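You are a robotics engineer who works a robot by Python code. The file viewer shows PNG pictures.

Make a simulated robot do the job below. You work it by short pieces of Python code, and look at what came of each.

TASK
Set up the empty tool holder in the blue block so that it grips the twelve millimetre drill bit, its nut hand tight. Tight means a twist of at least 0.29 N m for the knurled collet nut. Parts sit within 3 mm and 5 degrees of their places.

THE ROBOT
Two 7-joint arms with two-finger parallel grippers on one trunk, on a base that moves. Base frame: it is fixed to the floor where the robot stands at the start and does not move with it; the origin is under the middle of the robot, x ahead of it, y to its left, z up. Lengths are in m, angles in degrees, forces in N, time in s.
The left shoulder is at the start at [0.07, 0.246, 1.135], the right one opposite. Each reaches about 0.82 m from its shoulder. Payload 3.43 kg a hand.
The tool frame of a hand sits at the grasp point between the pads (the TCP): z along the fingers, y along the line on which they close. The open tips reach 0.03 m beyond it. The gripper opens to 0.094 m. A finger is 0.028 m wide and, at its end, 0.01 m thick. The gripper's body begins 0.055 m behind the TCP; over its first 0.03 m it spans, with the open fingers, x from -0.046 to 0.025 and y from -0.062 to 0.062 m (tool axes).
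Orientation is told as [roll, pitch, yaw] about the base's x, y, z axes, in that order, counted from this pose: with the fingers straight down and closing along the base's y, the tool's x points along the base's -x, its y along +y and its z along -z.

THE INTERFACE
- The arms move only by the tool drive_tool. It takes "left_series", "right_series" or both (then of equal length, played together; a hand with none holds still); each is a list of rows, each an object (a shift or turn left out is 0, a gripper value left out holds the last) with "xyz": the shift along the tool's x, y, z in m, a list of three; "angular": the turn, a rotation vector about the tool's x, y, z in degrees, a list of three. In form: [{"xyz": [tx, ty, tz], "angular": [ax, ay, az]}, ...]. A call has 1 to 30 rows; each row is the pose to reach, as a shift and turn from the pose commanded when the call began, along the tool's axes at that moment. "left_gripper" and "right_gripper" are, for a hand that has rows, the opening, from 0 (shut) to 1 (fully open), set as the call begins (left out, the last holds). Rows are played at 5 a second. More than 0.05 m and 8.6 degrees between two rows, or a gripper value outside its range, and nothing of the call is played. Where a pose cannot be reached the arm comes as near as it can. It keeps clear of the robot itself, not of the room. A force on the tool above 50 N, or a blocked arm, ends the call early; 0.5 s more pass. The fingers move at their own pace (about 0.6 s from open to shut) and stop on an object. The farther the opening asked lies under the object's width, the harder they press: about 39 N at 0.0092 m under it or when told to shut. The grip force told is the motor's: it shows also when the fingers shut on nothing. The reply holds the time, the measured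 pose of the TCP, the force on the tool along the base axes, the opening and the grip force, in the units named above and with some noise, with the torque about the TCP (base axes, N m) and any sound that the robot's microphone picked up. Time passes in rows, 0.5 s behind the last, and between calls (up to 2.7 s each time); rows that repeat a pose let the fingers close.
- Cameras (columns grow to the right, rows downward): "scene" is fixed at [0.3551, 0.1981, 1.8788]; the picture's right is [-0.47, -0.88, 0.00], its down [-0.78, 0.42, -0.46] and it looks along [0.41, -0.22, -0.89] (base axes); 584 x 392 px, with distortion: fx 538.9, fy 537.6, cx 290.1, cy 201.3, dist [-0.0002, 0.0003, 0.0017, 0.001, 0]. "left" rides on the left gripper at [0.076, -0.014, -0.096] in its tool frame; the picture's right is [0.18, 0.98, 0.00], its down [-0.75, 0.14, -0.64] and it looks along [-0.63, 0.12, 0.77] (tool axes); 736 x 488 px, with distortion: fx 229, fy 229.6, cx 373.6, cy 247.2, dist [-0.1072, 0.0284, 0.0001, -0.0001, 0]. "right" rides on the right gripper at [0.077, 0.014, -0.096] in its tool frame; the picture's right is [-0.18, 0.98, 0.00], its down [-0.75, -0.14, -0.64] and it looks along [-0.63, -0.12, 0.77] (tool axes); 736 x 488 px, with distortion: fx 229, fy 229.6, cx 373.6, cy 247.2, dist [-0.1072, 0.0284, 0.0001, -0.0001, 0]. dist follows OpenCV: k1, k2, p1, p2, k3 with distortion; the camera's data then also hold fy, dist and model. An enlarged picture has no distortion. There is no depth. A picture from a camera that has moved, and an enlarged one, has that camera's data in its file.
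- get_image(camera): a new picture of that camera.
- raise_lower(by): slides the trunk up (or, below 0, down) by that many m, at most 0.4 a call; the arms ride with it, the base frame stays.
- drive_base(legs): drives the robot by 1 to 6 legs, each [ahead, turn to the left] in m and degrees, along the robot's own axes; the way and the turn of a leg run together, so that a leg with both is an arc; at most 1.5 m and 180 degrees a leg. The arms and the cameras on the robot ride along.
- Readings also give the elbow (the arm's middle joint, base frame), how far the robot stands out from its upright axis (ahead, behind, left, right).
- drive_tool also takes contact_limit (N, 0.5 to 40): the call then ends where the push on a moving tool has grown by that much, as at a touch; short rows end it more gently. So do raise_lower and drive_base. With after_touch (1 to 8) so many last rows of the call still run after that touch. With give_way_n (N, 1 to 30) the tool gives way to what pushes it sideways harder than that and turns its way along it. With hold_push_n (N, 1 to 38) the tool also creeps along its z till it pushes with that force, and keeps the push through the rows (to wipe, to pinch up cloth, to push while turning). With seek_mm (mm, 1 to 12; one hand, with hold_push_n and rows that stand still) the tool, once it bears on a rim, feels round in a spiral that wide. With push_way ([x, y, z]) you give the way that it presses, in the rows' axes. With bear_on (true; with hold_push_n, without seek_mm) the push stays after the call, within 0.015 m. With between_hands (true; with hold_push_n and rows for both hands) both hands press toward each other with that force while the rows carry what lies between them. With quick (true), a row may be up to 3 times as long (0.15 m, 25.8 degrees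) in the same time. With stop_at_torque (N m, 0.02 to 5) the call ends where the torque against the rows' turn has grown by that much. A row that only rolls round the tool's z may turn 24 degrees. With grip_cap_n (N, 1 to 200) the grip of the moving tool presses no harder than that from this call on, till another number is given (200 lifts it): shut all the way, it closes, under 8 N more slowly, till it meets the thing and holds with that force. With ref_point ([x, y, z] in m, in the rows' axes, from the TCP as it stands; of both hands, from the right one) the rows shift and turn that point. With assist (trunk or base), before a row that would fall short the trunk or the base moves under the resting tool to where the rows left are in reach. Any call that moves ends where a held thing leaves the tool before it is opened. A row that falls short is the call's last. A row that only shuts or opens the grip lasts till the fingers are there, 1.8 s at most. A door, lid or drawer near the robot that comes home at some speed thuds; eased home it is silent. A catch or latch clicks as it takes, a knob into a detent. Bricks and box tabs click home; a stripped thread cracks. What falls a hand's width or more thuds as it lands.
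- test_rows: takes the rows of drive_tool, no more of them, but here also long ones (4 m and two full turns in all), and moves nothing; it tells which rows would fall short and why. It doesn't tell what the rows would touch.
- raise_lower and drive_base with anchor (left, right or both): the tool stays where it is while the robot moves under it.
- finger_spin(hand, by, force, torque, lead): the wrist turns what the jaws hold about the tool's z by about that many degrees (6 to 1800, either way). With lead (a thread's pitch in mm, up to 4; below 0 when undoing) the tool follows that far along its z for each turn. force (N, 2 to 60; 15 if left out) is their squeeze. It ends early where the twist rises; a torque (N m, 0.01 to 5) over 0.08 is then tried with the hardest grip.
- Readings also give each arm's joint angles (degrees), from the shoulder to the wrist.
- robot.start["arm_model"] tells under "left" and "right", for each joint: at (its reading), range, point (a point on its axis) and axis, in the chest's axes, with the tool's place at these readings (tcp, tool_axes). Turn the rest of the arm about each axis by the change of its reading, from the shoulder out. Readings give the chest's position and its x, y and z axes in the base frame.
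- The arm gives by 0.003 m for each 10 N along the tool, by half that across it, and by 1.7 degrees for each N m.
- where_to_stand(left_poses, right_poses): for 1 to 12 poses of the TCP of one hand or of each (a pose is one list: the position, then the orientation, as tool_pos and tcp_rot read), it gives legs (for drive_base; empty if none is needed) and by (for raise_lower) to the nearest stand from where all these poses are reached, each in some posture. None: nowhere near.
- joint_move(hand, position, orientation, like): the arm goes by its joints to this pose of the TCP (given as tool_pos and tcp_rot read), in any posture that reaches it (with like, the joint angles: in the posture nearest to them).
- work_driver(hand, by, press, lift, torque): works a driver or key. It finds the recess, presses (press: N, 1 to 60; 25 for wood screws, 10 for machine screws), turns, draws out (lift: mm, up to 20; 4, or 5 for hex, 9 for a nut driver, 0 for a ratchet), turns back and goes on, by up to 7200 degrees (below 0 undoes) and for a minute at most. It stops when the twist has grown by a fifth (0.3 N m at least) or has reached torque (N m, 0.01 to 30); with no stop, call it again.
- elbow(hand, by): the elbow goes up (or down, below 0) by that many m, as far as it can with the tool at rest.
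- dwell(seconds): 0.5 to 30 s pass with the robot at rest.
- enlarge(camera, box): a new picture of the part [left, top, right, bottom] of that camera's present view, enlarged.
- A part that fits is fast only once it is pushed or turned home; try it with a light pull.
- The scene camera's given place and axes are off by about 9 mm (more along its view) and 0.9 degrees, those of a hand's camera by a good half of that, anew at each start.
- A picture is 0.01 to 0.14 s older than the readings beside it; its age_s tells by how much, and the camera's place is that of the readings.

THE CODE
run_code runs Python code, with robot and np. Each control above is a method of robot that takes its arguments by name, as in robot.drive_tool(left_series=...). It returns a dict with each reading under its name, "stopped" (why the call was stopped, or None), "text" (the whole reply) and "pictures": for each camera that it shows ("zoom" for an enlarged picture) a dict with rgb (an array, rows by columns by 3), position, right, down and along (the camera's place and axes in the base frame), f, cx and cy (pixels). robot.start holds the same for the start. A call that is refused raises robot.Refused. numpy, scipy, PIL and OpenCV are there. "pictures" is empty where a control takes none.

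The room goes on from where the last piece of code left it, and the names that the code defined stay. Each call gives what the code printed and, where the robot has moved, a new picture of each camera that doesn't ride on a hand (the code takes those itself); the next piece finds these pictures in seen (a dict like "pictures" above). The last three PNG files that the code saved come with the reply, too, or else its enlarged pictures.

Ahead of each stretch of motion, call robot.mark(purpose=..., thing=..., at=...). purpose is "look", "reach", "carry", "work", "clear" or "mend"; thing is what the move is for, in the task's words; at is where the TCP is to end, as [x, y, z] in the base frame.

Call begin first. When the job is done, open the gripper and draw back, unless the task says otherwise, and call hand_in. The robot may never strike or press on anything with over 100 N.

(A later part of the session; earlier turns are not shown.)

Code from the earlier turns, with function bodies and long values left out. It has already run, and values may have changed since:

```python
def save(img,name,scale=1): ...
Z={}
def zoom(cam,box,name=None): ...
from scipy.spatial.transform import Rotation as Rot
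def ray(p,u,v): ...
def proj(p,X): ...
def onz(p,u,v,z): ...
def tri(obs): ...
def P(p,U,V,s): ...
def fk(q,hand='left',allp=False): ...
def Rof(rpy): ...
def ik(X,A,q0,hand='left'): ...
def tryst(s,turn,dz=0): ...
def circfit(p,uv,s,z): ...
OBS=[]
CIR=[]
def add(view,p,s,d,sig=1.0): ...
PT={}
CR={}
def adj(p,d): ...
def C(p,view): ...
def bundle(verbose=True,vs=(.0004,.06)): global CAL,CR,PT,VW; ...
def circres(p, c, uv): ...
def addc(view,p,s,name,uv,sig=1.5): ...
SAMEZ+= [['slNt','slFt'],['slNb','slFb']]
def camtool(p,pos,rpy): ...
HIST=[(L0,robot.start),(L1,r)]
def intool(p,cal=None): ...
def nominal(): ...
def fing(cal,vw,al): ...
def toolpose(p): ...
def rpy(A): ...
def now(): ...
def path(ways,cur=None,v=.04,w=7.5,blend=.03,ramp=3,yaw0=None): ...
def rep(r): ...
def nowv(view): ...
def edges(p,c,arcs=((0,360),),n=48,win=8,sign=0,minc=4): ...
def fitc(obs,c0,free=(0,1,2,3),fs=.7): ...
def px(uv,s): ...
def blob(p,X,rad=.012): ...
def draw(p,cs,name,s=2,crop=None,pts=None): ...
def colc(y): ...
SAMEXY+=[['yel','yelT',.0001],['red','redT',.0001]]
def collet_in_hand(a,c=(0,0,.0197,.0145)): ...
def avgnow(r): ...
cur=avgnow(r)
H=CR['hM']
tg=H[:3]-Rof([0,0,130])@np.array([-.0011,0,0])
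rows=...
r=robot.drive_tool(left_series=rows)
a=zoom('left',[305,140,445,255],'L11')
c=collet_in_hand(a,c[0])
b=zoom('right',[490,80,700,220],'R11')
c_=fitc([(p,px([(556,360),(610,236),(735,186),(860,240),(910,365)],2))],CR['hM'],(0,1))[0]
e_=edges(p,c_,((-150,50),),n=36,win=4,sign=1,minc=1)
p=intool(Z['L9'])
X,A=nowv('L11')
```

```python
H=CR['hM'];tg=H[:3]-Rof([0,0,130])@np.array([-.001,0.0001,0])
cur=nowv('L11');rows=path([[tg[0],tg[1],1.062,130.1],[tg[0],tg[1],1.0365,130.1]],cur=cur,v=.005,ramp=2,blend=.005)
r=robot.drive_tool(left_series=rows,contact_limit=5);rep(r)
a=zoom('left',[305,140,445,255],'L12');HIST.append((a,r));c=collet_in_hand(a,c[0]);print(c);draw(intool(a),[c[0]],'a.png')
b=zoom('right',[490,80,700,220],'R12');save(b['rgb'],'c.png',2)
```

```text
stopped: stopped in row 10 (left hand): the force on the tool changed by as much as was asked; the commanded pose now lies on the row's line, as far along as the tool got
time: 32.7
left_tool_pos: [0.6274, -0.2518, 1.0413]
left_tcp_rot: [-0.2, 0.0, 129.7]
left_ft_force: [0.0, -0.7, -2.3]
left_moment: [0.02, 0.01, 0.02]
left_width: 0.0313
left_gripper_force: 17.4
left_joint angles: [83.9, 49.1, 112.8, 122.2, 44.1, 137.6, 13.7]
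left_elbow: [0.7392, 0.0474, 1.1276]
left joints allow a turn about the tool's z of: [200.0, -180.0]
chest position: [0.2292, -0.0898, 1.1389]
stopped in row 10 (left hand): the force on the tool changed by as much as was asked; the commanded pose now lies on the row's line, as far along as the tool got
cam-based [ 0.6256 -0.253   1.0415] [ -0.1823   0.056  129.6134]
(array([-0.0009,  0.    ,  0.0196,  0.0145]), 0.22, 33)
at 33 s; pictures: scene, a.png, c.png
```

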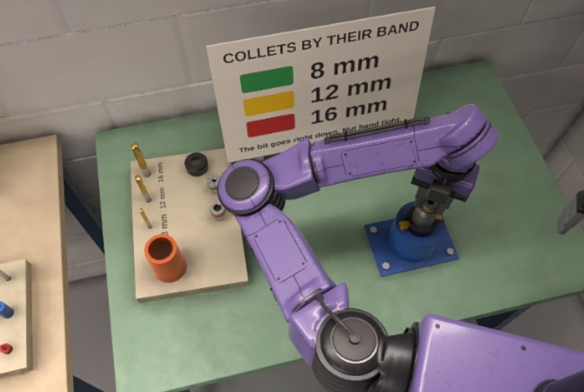

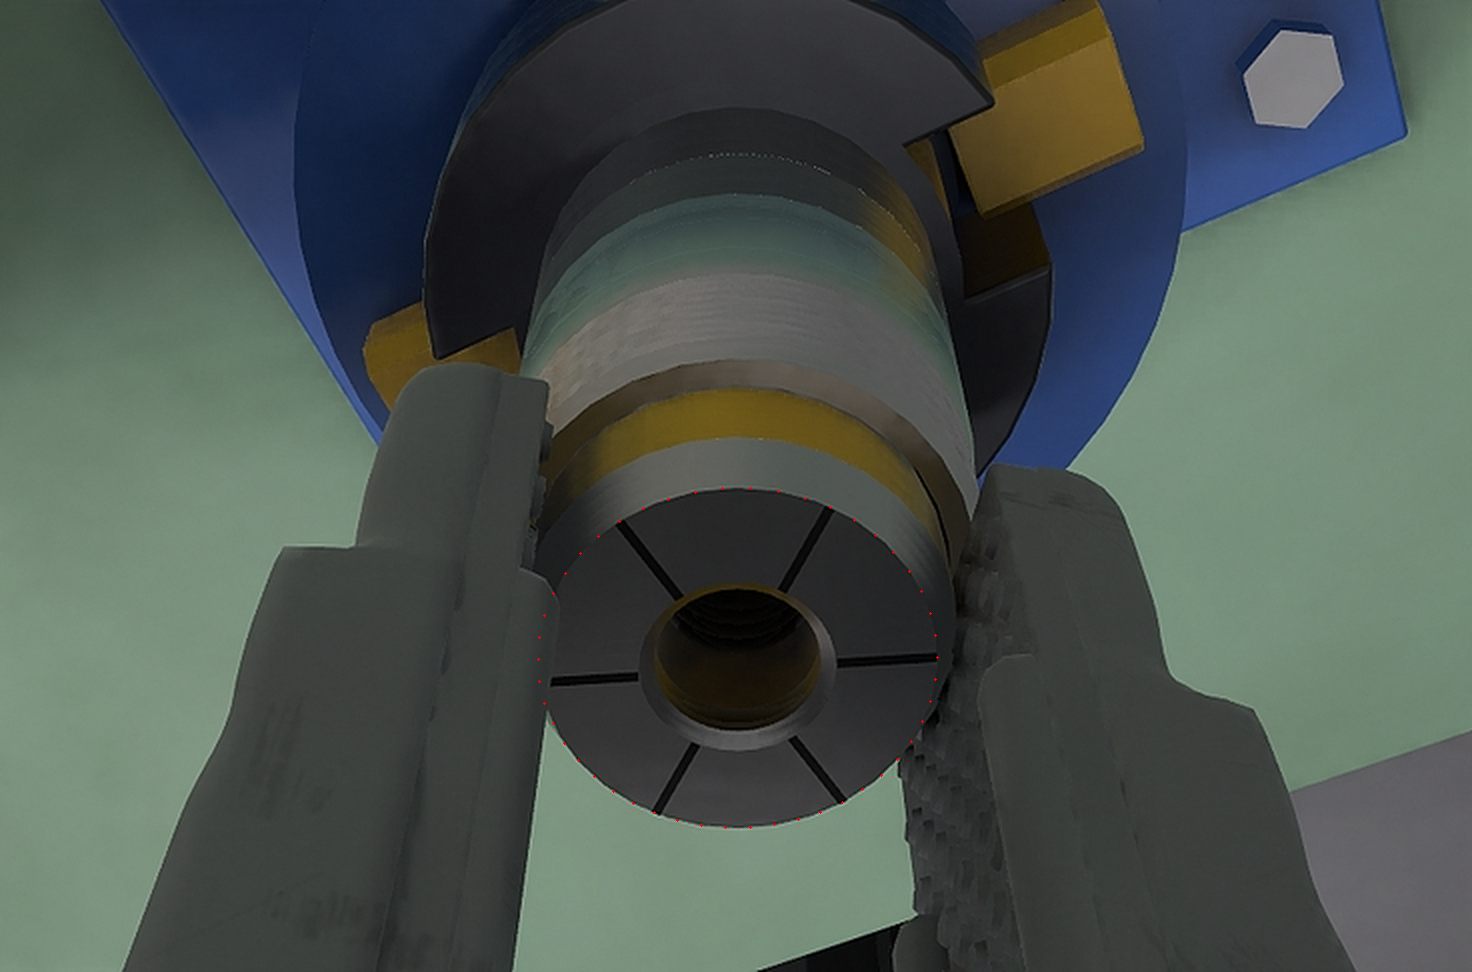

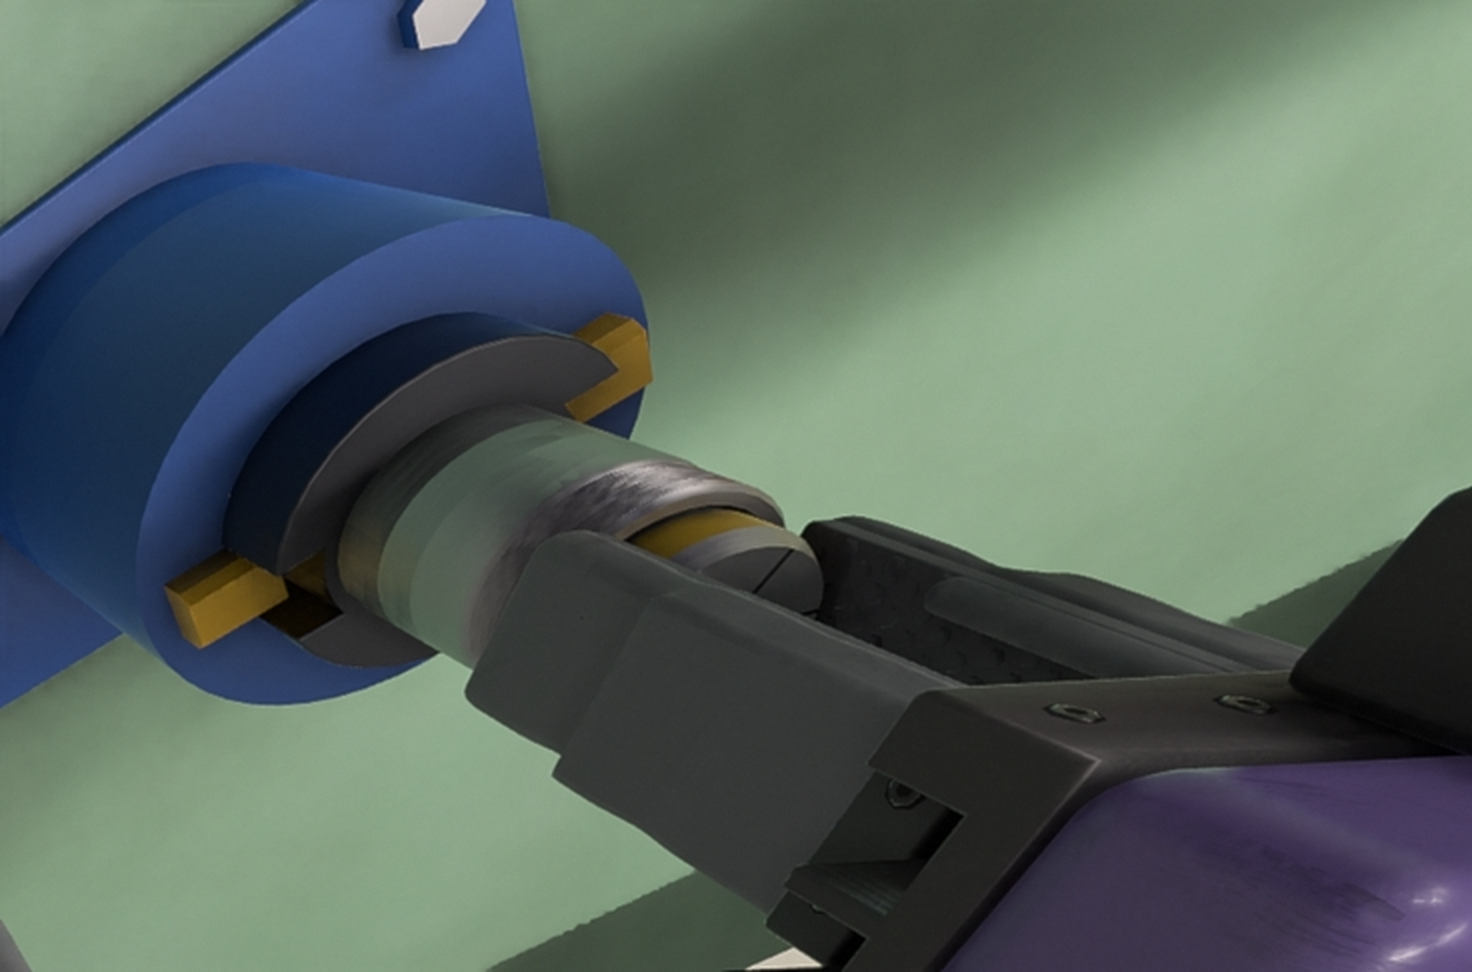

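```python
def signclear(rows,cur):
    a,b,c_,d=[PT[k] for k in ('signBL','signBR','signTL','signTR')]
    S=np.array([a+(b-a)*u+(c_-a)*v for u in np.linspace(0,1,60) for v in np.linspace(0,1,45)])
    body=np.array([[.10,-.014,-.11],[.076,-.04,-.1],[.076,.012,-.1],[.025,.062,-.06],[.025,-.062,-.06],[-.046,.062,-.06],[-.046,-.062,-.06],[-.046,0,-.06],[-.046,0,-.12],[0,.05,.03],[0,-.05,.03],[0,0,-.19]])
    out=[]
    for w in rows:
        X=cur[0]+cur[1]@np.array(w.get('xyz',[0,0,0]));A=cur[1]@Rot.from_rotvec(np.radians(w.get('angular',[0,0,0]))).as_matrix()
        out.append(np.linalg.norm((X+body@A.T)[:,None]-S[None],axis=2).min())
    return np.round(out,3)
cur=avgnow(r);D=PT['d12t']
rows=path([[cur[0][0],cur[0][1],1.085,130],[0.77,-0.11,1.07,135],[0.83,0.13,1.05,143],[D[0],D[1],1.015,150]],cur=cur,blend=[.022,.1,.08])
t=robot.test_rows(left_series=rows)['text'];sc=signclear(rows,cur);print(len(rows),t,sc)
if 'every row' in t and sc.min()>.04:
    robot.mark(purpose='clear',thing='12 mm collet (yellow band)',at=[0.625,-0.251,1.08])
    r=robot.drive_tool(left_series=[{}],left_gripper=0.46);print(r['stopped'],r['left_width'],[l for l in r['text'].split('\n') if 'sound' in l or 'hear' in l])
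    a=zoom('left',[305,140,445,255],'L13');zoom('left',[260,40,490,250],'L13b')
    robot.mark(purpose='reach',thing='twelve millimetre drill bit',at=[D[0],D[1],0.95])
    r=robot.drive_tool(left_series=rows);rep(r)
    L14=robot.get_image(camera='left')['pictures']['left'];HIST.append((L14,r))
    a=zoom('left',[305,110,445,225],'L14');b=zoom('right',[490,80,700,220],'R14')
    save(L14['rgb'],'l.png',2);save(a['rgb'],'a.png',2);save(b['rgb'],'b.png',2)
```

```text
18 every row is in reach [0.206 0.208 0.188 0.168 0.148 0.131 0.117 0.108 0.103 0.102 0.101 0.099 0.098 0.105 0.118 0.129 0.13  0.131]
None 0.0433 []
stopped: None
time: 37.4
left_tool_pos: [0.9608, 0.2003, 1.0134]
left_tcp_rot: [0.0, -0.2, 150.0]
left_ft_force: [0.7, 0.2, 0.3]
left_moment: [0.01, 0.02, -0.02]
left_width: 0.0433
left_gripper_force: 0.1
left_joint angles: [85.9, 98.6, 104.1, 72.1, 44.0, 124.2, -57.0]
left_elbow: [0.6384, 0.2646, 1.1473]
left joints allow a turn about the tool's z of: [120.0, -230.0]
chest position: [0.2305, -0.0893, 1.1403]
cam-based [0.9616 0.1993 1.0139] [  0.021   -0.1754 149.8818]
at 37 s; pictures: scene, l.png, a.png, b.png
```

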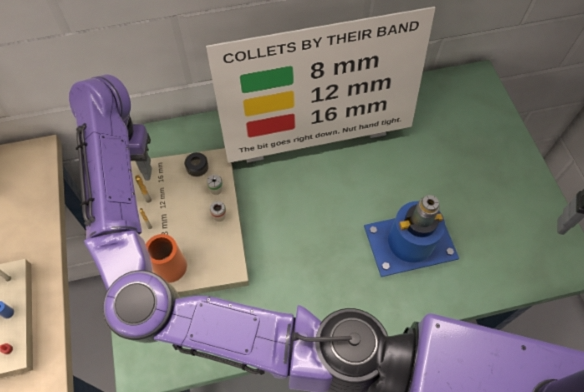

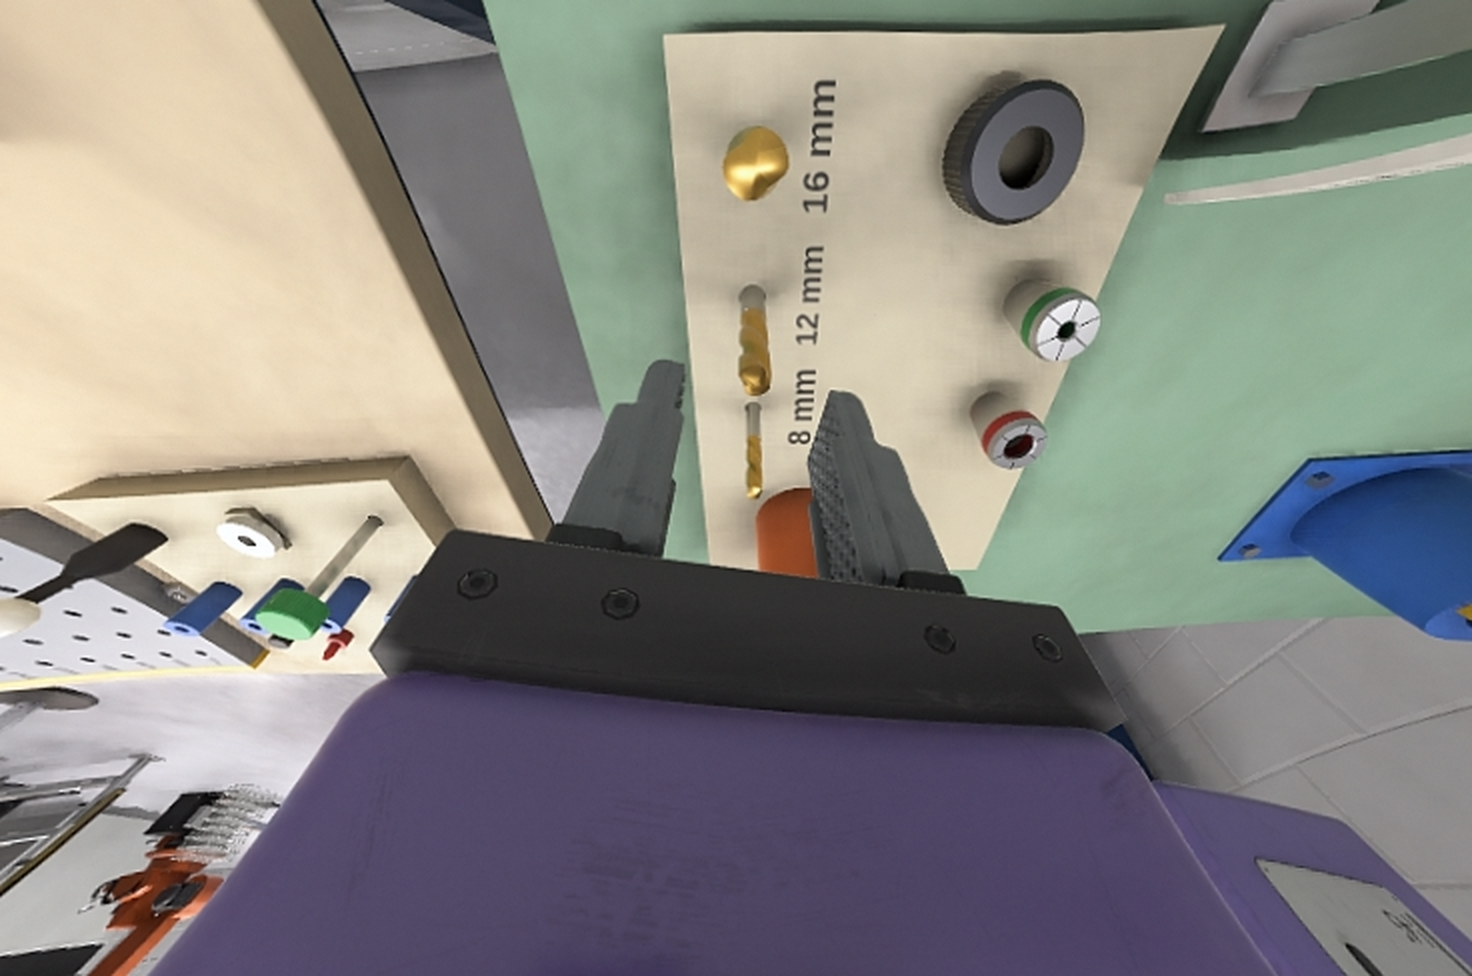

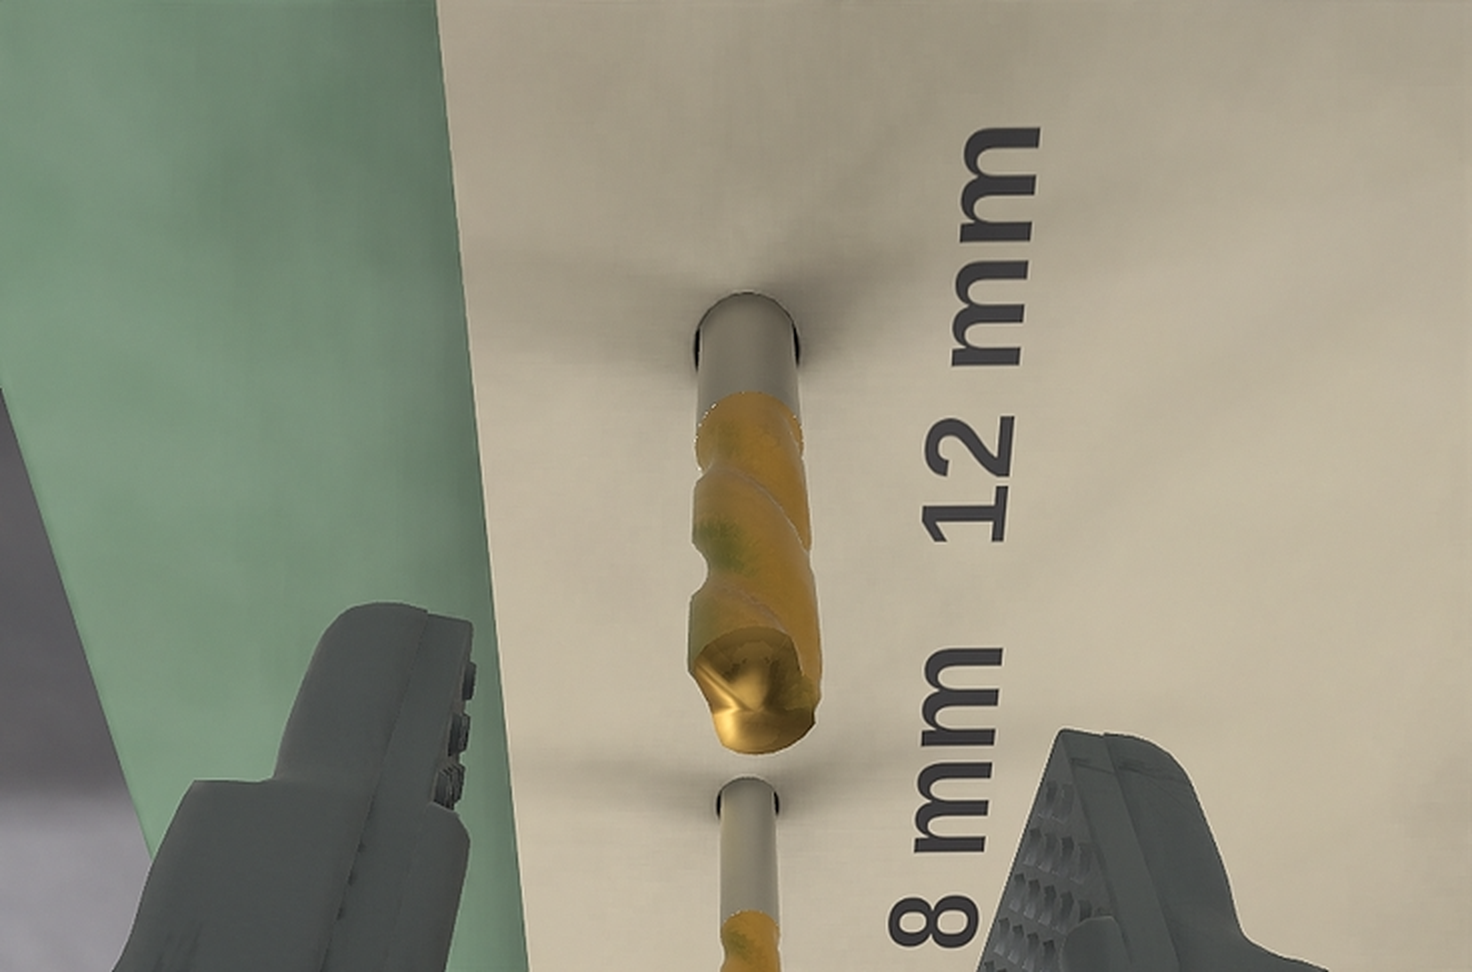

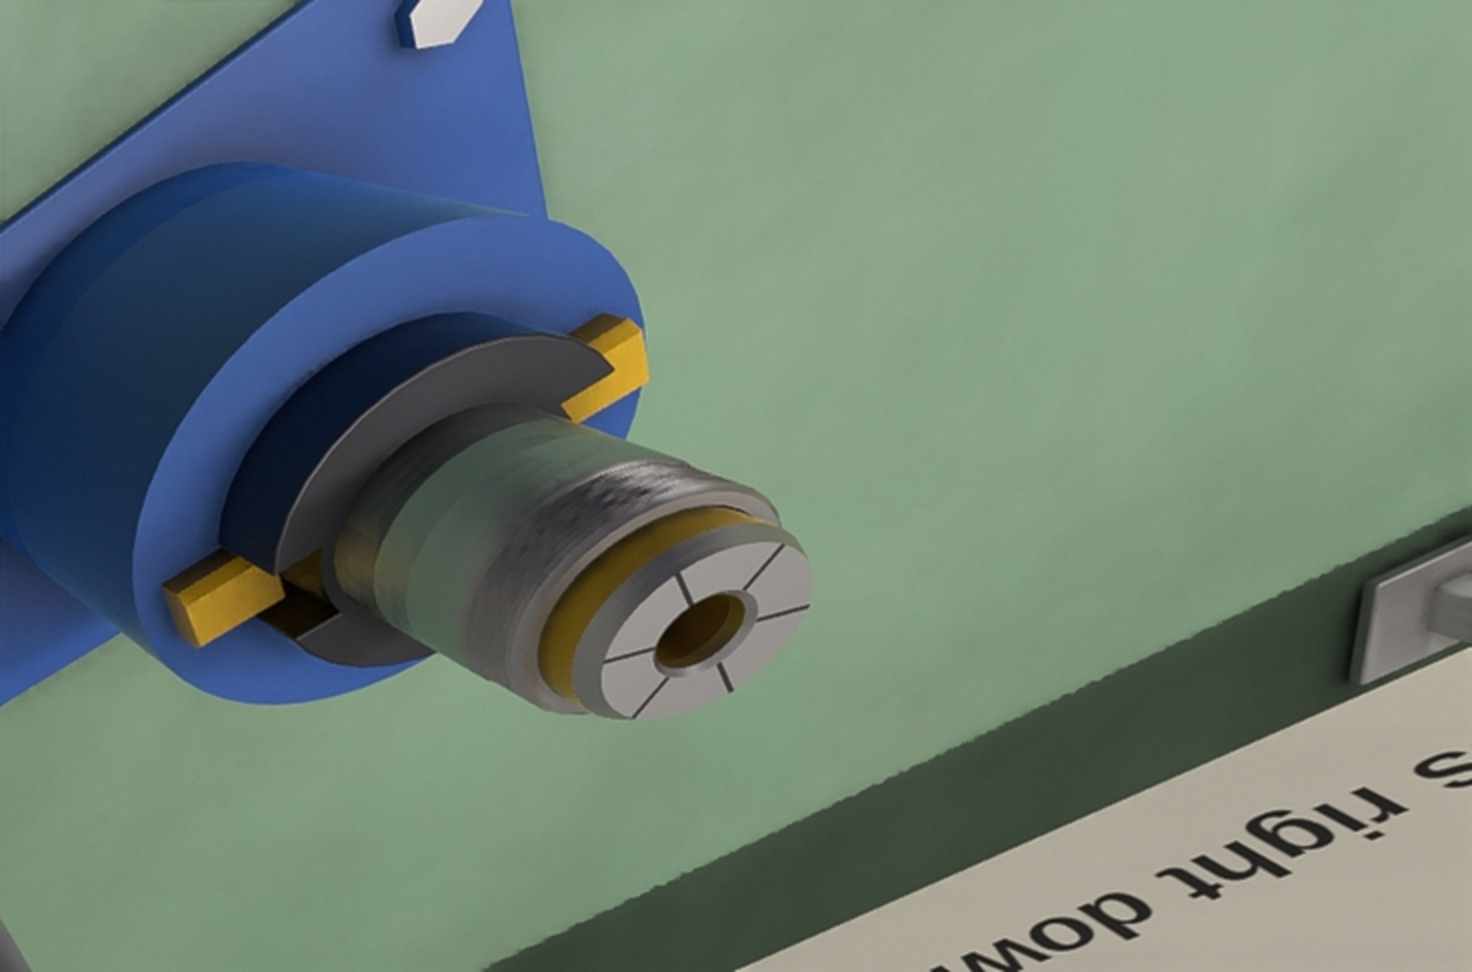

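```python
a=zoom('left',[440,25,600,125],'nutL14');b=zoom('left',[310,5,640,300],'L14b');zs=zoom('scene',[385,180,482,245],'S14')
save(a['rgb'],'a.png',2);save(b['rgb'],'b.png',2);save(zs['rgb'],'c.png',2.5)
for k in ('trayFL','trayNR','grn','red','d12b','nut','signBL'): print(k,proj(C(b,'L14'),PT[k])*2+.5)
```

```text
trayFL [[252.6551  51.7649]]
trayNR [[749.0288 913.4539]]
grn [[902.4695 540.5997]]
red [[817.5331 727.1387]]
d12b [[402.3816 502.4048]]
nut [[843.4521 257.6399]]
signBL [[1081.752   327.6653]]
at 37 s; pictures: a.png, b.png, c.png
```

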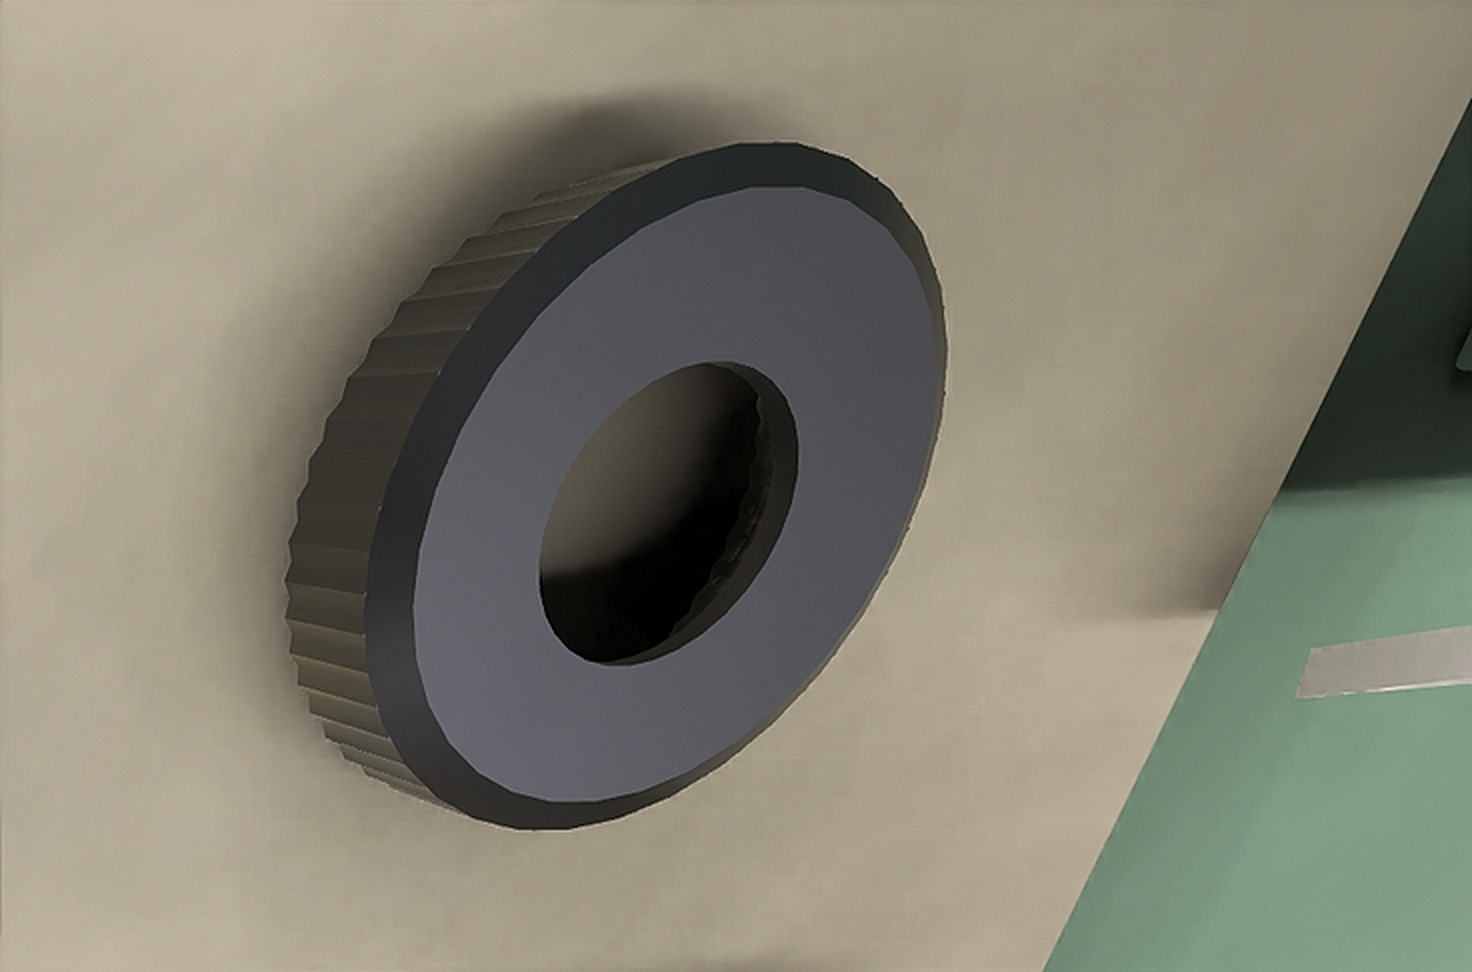

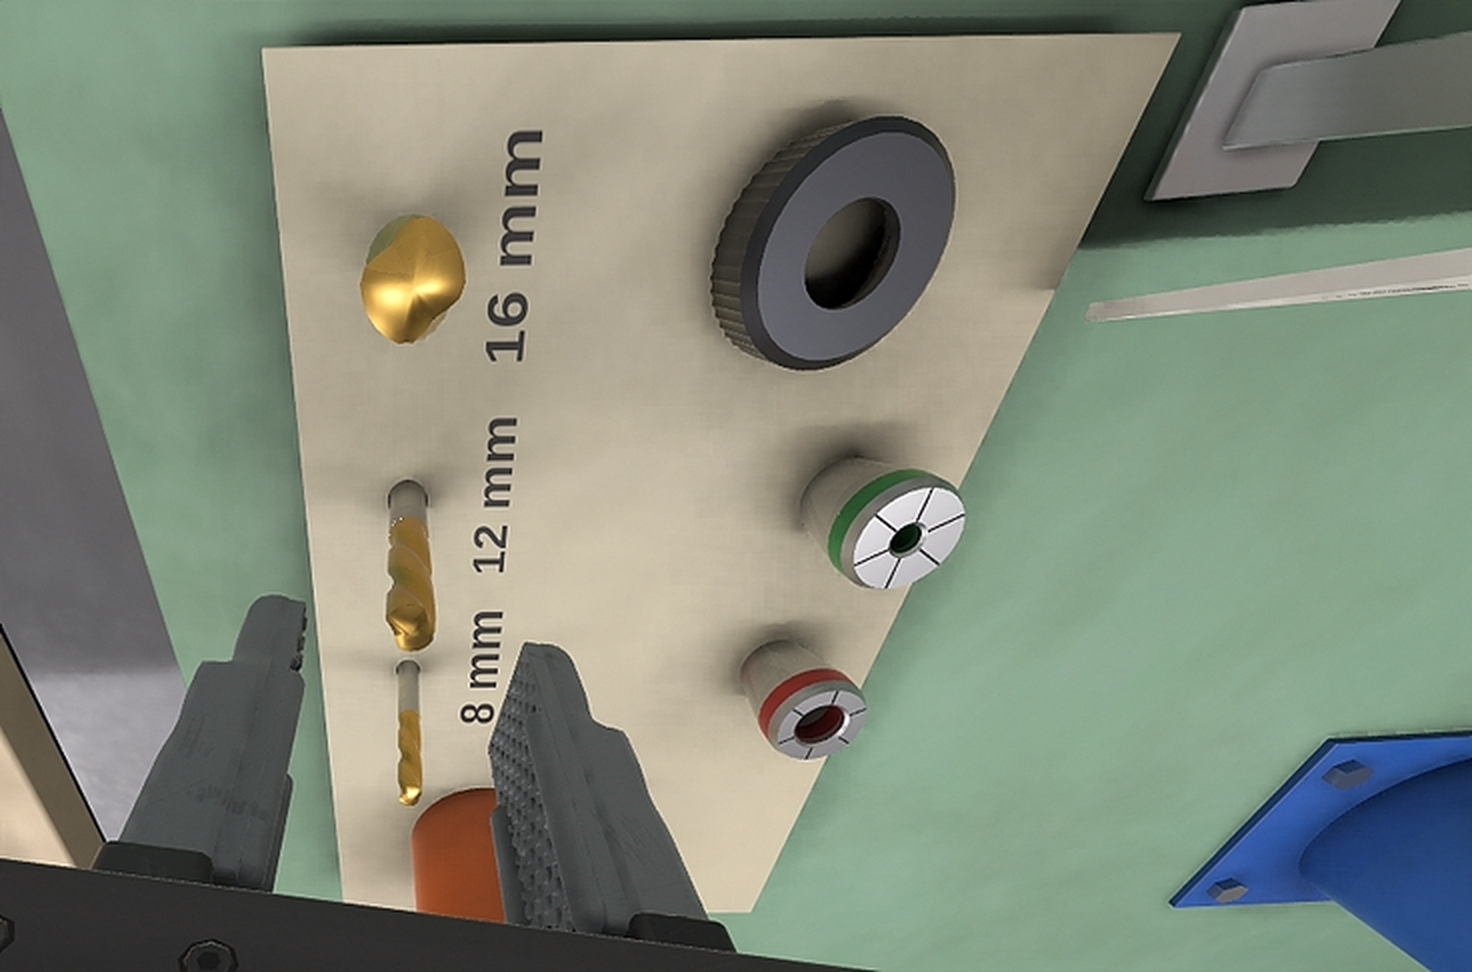

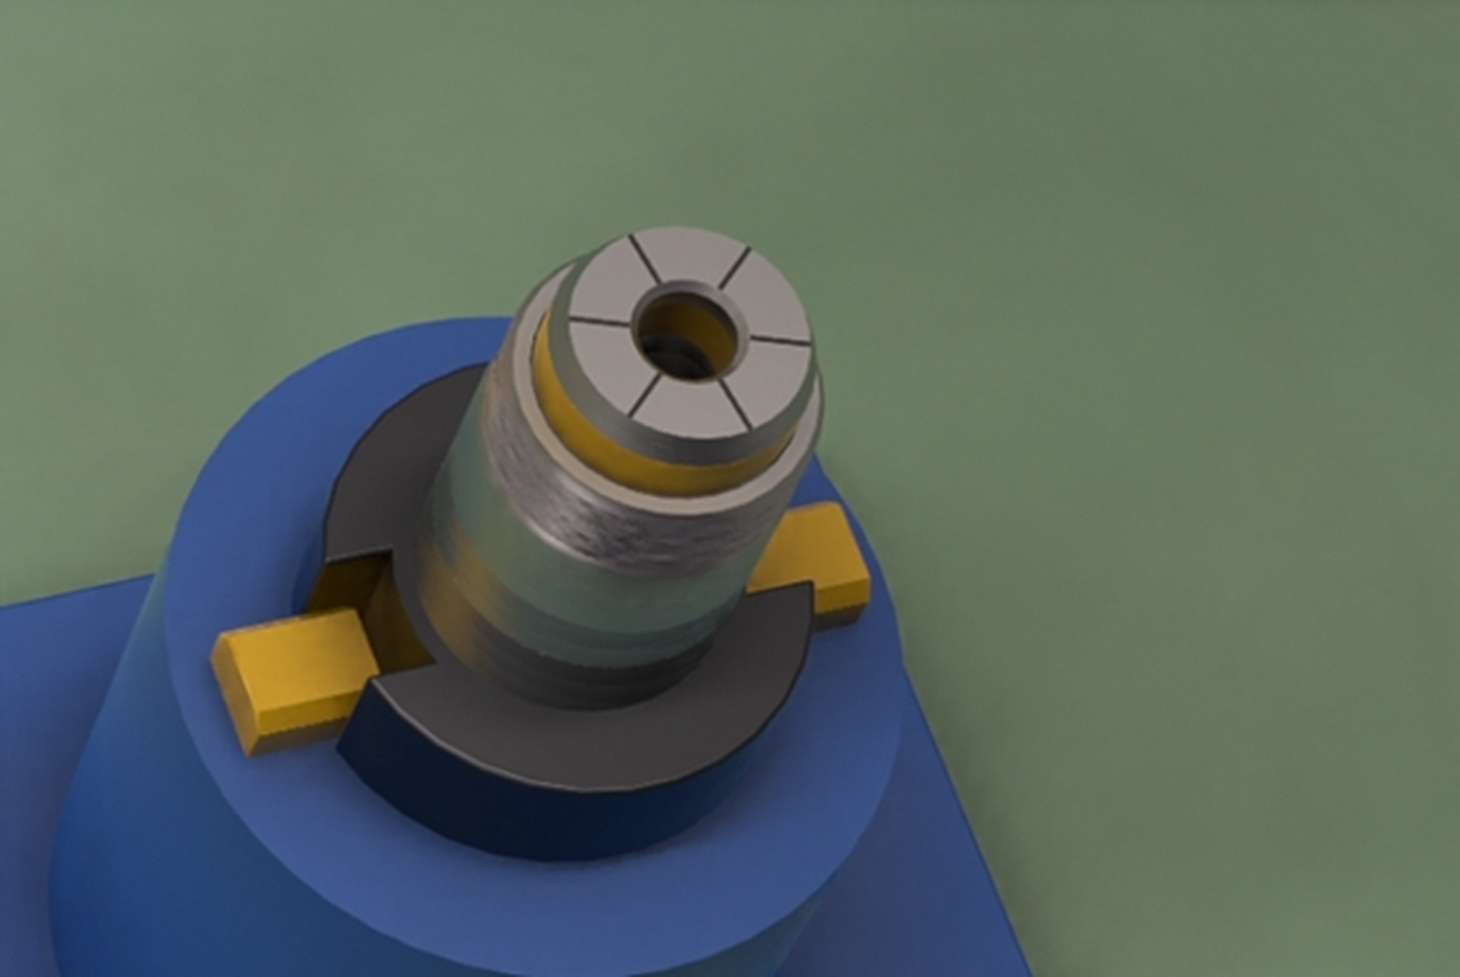

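```python
add('L14',Z['L14b'],2,{'trayFL':(262,48),'trayNR':(751,912),'grn':(908,539),'red':(821,724),'signBL':(1087,321)},.7)
add('L14',Z['L14'],2,{'d12b':(747,347)},1)
CR['nutH']=np.r_[PT['nut'],.01];CR['colT']=np.array([*CR['hM'][:2],1.0192,.0145])
def addauto(v,nm,k,pts,s,arcs=((0,360),),sign=0,n=24,win=3):
    p=C(Z[nm],v);c_=fitc([(p,px(pts,s))],CR[k],(0,1,3))[0] if pts is not None else CR[k]
    e_=edges(p,c_,arcs,n=n,win=win,sign=sign,minc=1);print(v,k,fitc([(p,e_)],c_,(0,1,3)));CIR.append((v,Z[nm],k,e_,1.))
addauto('L14','nutL14','nutH',[(540,575),(600,420),(720,361),(798,450),(740,605),(620,666)],2)
addauto('S','signfoot','nutH',[(249,565),(315,508),(373,556),(307,613)],2.5)
addauto('L1','f2','nutH',[(1239,508),(1288,476),(1320,494),(1272,528)],2)
addauto('S','S14','colT',[(569,320),(680,226),(811,343),(700,438)],2.5,sign=-1)
addauto('R14','R14','colT',[(604,662),(678,573),(783,545),(810,605),(733,693),(633,718)],2,arcs=((120,300),),sign=-1)
addauto('R14','R14','blk',None,2,arcs=((115,235),(275,320)),win=5)
SAMEZ.append(['nut','nutH']);SAMEXY.append(['nut','nutH',.0001])
bundle(False,vs=(.0007,.07));X,A=nowv('L14');print(X,rpy(A));print(PT['d12b'],PT['d12t'],PT['d16t'],PT['signBL'],PT['signTL'])
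p=C(Z['nutL14'],'L14');N=CR['nutH'];zt_=PT['trayNR'][2]
print(circfit(p,[(413,610),(480,375),(780,187),(938,360),(830,650),(570,802)],2,N[2]),circfit(p,[(285,582),(297,500),(348,380),(433,268),(299,684),(343,760)],2,zt_),circfit(p,[(365,610),(413,420),(580,218),(400,765)],2,N[2]-.003))
print(onz(*P(C(Z['L14'],'L14'),752,710,2),PT['d12t'][2]))
```

```text
L14 nutH (array([0.9893, 0.0724, 0.8943, 0.0109]), 0.05, 24)
S nutH (array([0.9897, 0.0743, 0.8943, 0.0109]), 0.14, 24)
L1 nutH (array([0.9903, 0.0741, 0.8943, 0.0108]), 0.07, 24)
S colT (array([ 0.626 , -0.2521,  1.0192,  0.0145]), 0.12, 24)
R14 colT (array([ 0.6267, -0.251 ,  1.0192,  0.0146]), 0.12, 12)
R14 blk (array([ 0.625 , -0.2522,  0.934 ,  0.0478]), 0.05, 11)
rms 0.6069325565628694
S [ 7.8548  3.4666 -6.8469] [0.6236 0.4037 0.1177] sd [1.54 1.34 1.2 ] [0.07 0.08 0.06]
L [-1.1483  3.1803  2.389 ] [-0.0039  0.0224 -0.2048] sd [0.3  0.41 0.77] [0.06 0.06 0.06]
R [ 7.5779 -0.4648  4.1328] [-0.1494  0.3763  0.0322] sd [0.81 0.88 0.88] [0.08 0.1  0.08]
bh [ 0.6256 -0.2515  0.934   0.0236] [0.4  0.42 0.86 0.06]
blk [ 0.6256 -0.2515  0.934   0.0479] [0.4  0.42 0.86 0.08]
colT [ 0.6252 -0.2511  1.0211  0.0145] [0.43 0.44 0.92 0.06]
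hIn [0.8004 0.216  1.0366 0.0164] [0.44 0.49 0.84 0.08]
hM [ 0.6251 -0.251   1.0091  0.0164] [0.41 0.43 0.87 0.05]
nutH [0.9894 0.0737 0.8948 0.0109] [0.54 0.52 0.88 0.04]
redT [0.8556 0.0815 0.9101 0.0145] [0.44 0.45 0.87 0.09]
yelT [0.7967 0.0897 0.9102 0.0145] [0.38 0.4  0.86 0.05]
[0.9616 0.2004 1.0144] [ -0.0023  -0.215  149.9042]
[0.9633 0.1984 0.8681] [0.9631 0.1984 0.9651] [1.0245 0.1775 0.9821] [0.9539 0.0133 0.8924] [ 1.0068 -0.0007  1.186 ]
(array([0.9896, 0.0739]), np.float64(0.0442), np.float64(0.00031)) (array([0.989, 0.073]), np.float64(0.0507), np.float64(8e-05)) (array([0.9891, 0.074 ]), np.float64(0.05), np.float64(0.00012))
[0.9622 0.1989 0.9651]
at 37 s; pictures: none, as the robot has not moved
```

```python
rows=path([[0.9628,0.1986,0.95,150]],cur=nowv('L14'),v=.018,ramp=2)
r=robot.drive_tool(left_series=rows);rep(r)
a=zoom('left',[290,140,460,300],'L15');HIST.append((a,r))
p=intool(a);X,A=avgnow(r)
draw(p,[[0,0,X[2]-.8681,.0065],[0,0,X[2]-.965,.006]],'a.png')
```

```text
stopped: None
time: 38.8
left_tool_pos: [0.9634, 0.1981, 0.9494]
left_tcp_rot: [-0.1, -0.1, 150.1]
left_ft_force: [0.4, -0.1, -0.6]
left_moment: [-0.01, -0.02, 0.05]
left_width: 0.0433
left_gripper_force: 0.0
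left_joint angles: [86.7, 99.1, 92.5, 72.8, 55.6, 108.8, -48.1]
left_elbow: [0.6349, 0.2655, 1.1452]
left joints allow a turn about the tool's z of: [120.0, -220.0]
chest position: [0.2303, -0.0892, 1.1403]
cam-based [0.9642 0.1993 0.9504] [ -0.1547  -0.0378 150.0974]
at 39 s; pictures: scene, a.png
```

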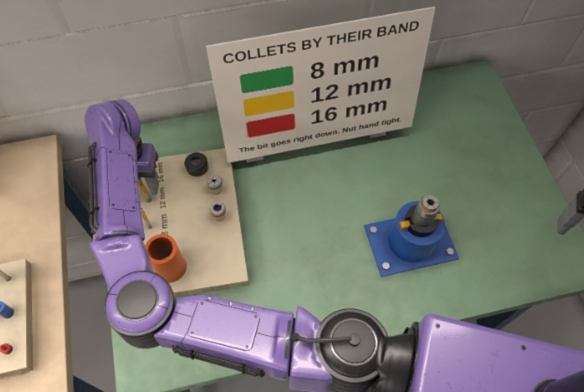

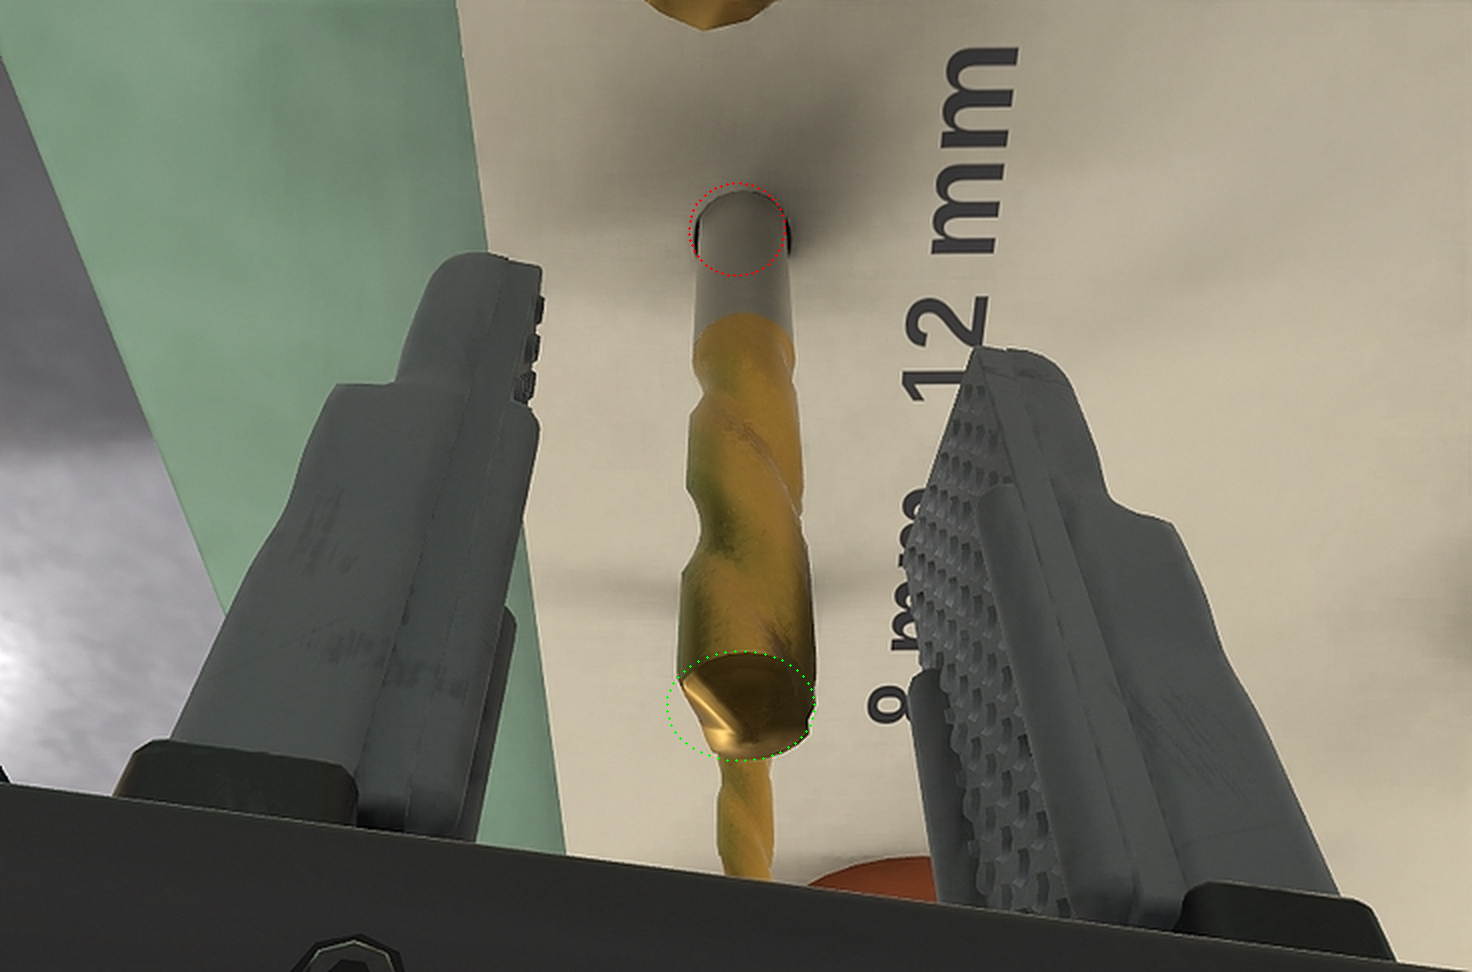

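```python
r=robot.drive_tool(left_series=[{'xyz':[-.0004,.0005,0]}],left_gripper=0.0,grip_cap_n=30);rep(r)
a=zoom('left',[290,140,460,300],'L16');HIST.append((a,r))
p=intool(a);cur=avgnow(r);X=cur[0]
draw(p,[[0,0,X[2]-.8681,.0065],[0,0,X[2]-.965,.006]],'a.png')
K=CR['colT']
rows=path([[X[0],X[1],1.06,150],[0.84,0.08,1.10,143],[0.78,-0.13,1.13,135],[K[0],K[1],1.145,130]],cur=cur,blend=[.05,.06,.1],v=.036,ramp=4)
print(len(rows),robot.test_rows(left_series=rows)['text'],signclear(rows,cur))
for w in rows: print(np.round(X+cur[1]@np.array(w['xyz']),3))
```

```text
stopped: None
time: 40.4
left_tool_pos: [0.9631, 0.1967, 0.9494]
left_tcp_rot: [0.1, 0.3, 150.0]
left_ft_force: [0.4, 0.5, 1.5]
left_moment: [0.01, -0.03, 0.0]
left_width: 0.0115
left_gripper_force: 26.2
left_joint angles: [86.9, 99.4, 92.3, 73.2, 56.1, 108.3, -47.9]
left_elbow: [0.6311, 0.2698, 1.1426]
left joints allow a turn about the tool's z of: [120.0, -220.0]
chest position: [0.2302, -0.0892, 1.1403]
cam-based [0.9618 0.1986 0.9496] [  0.0922   0.2588 149.9724]
22 every row is in reach [0.126 0.128 0.13  0.131 0.126 0.108 0.09  0.079 0.08  0.089 0.093 0.096 0.1   0.107 0.118 0.132 0.15  0.171 0.193 0.209 0.22  0.225]
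[0.962 0.198 0.958]
[0.962 0.198 0.976]
[0.962 0.198 1.003]
[0.959 0.194 1.038]
[0.942 0.178 1.064]
[0.917 0.154 1.075]
[0.892 0.13  1.083]
[0.868 0.105 1.091]
[0.847 0.077 1.098]
[0.831 0.046 1.105]
[0.821 0.012 1.11 ]
[ 0.811 -0.022  1.115]
[ 0.8   -0.056  1.119]
[ 0.786 -0.089  1.124]
[ 0.769 -0.119  1.128]
[ 0.747 -0.148  1.132]
[ 0.723 -0.173  1.135]
[ 0.695 -0.196  1.138]
[ 0.667 -0.218  1.141]
[ 0.646 -0.235  1.143]
[ 0.632 -0.246  1.144]
[ 0.625 -0.251  1.145]
at 40 s; pictures: scene, a.png
```

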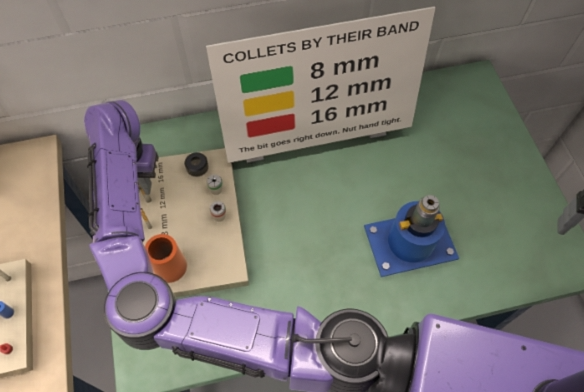

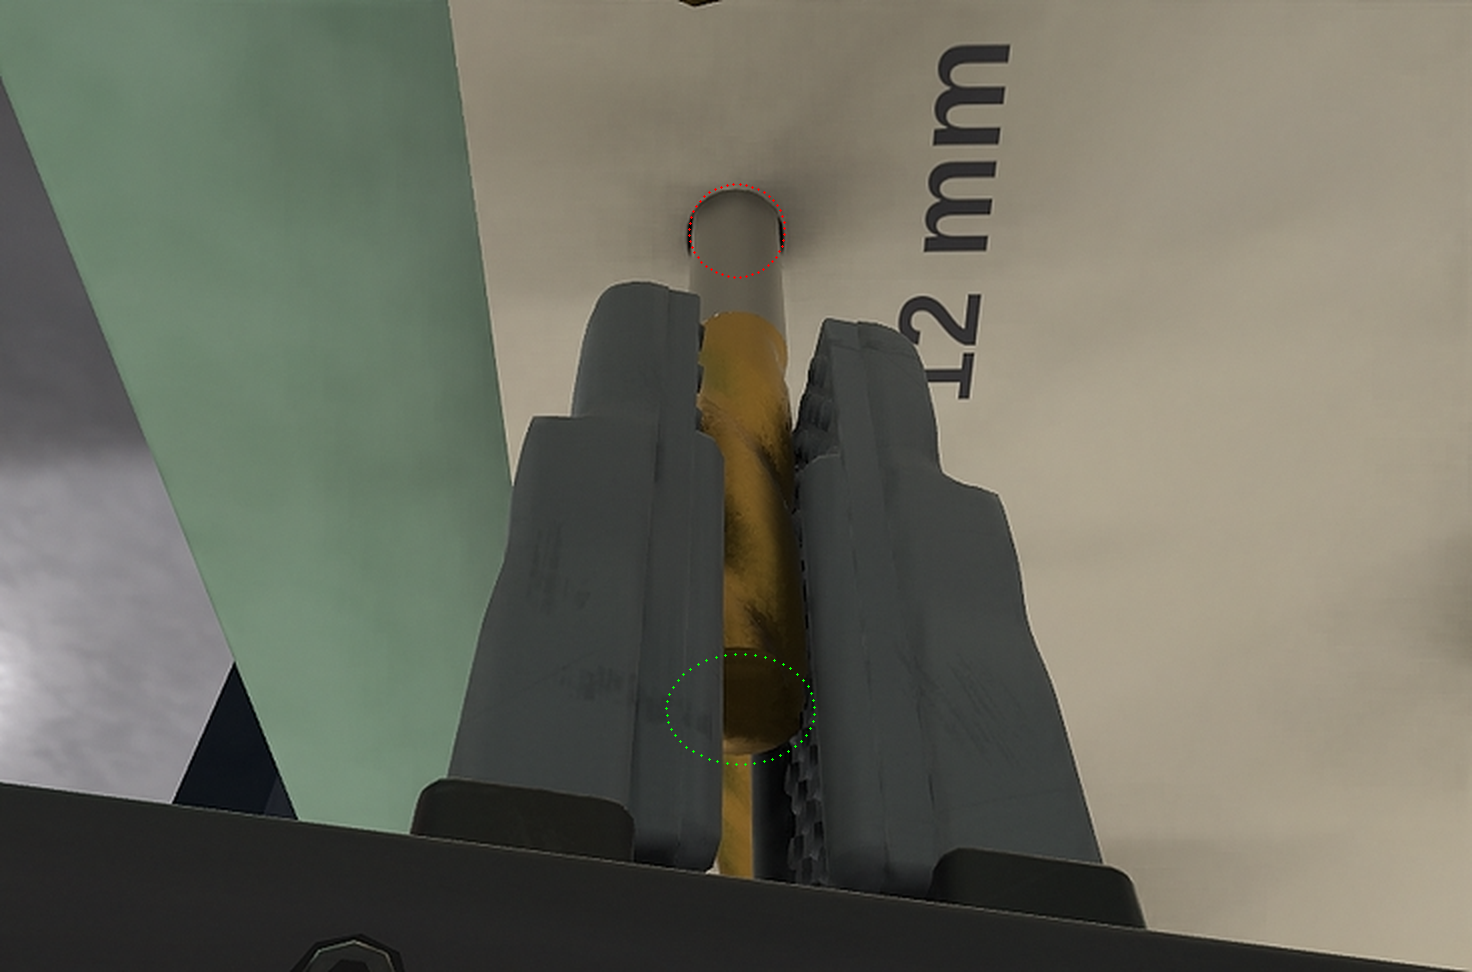

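```python
robot.mark(purpose='carry',thing='twelve millimetre drill bit',at=[K[0],K[1],1.075])
r=robot.drive_tool(left_series=rows);rep(r)
a=zoom('left',[315,110,440,195],'L17');HIST.append((a,r));zoom('left',[260,40,490,250],'L17b');zoom('left',[290,140,460,300],'L17c')
b=zoom('right',[490,80,700,220],'R17');c_=zoom('scene',[385,170,482,235],'S17')
save(a['rgb'],'a.png',2);save(b['rgb'],'b.png',2);save(c_['rgb'],'c.png',2.5)
```

```text
stopped: None
time: 45.4
left_tool_pos: [0.6268, -0.2521, 1.1447]
left_tcp_rot: [0.1, 0.1, 130.4]
left_ft_force: [-0.8, 0.4, -1.3]
left_moment: [0.01, 0.0, -0.01]
left_width: 0.0115
left_gripper_force: 25.7
left_joint angles: [104.7, 46.6, 107.5, 112.9, 53.9, 144.7, 7.8]
left_elbow: [0.731, 0.0388, 1.2042]
left joints allow a turn about the tool's z of: [190.0, -170.0]
chest position: [0.2308, -0.09, 1.1383]
cam-based [ 0.6277 -0.2511  1.1446] [ -0.0479   0.1537 130.3124]
at 45 s; pictures: scene, a.png, b.png, c.png
```

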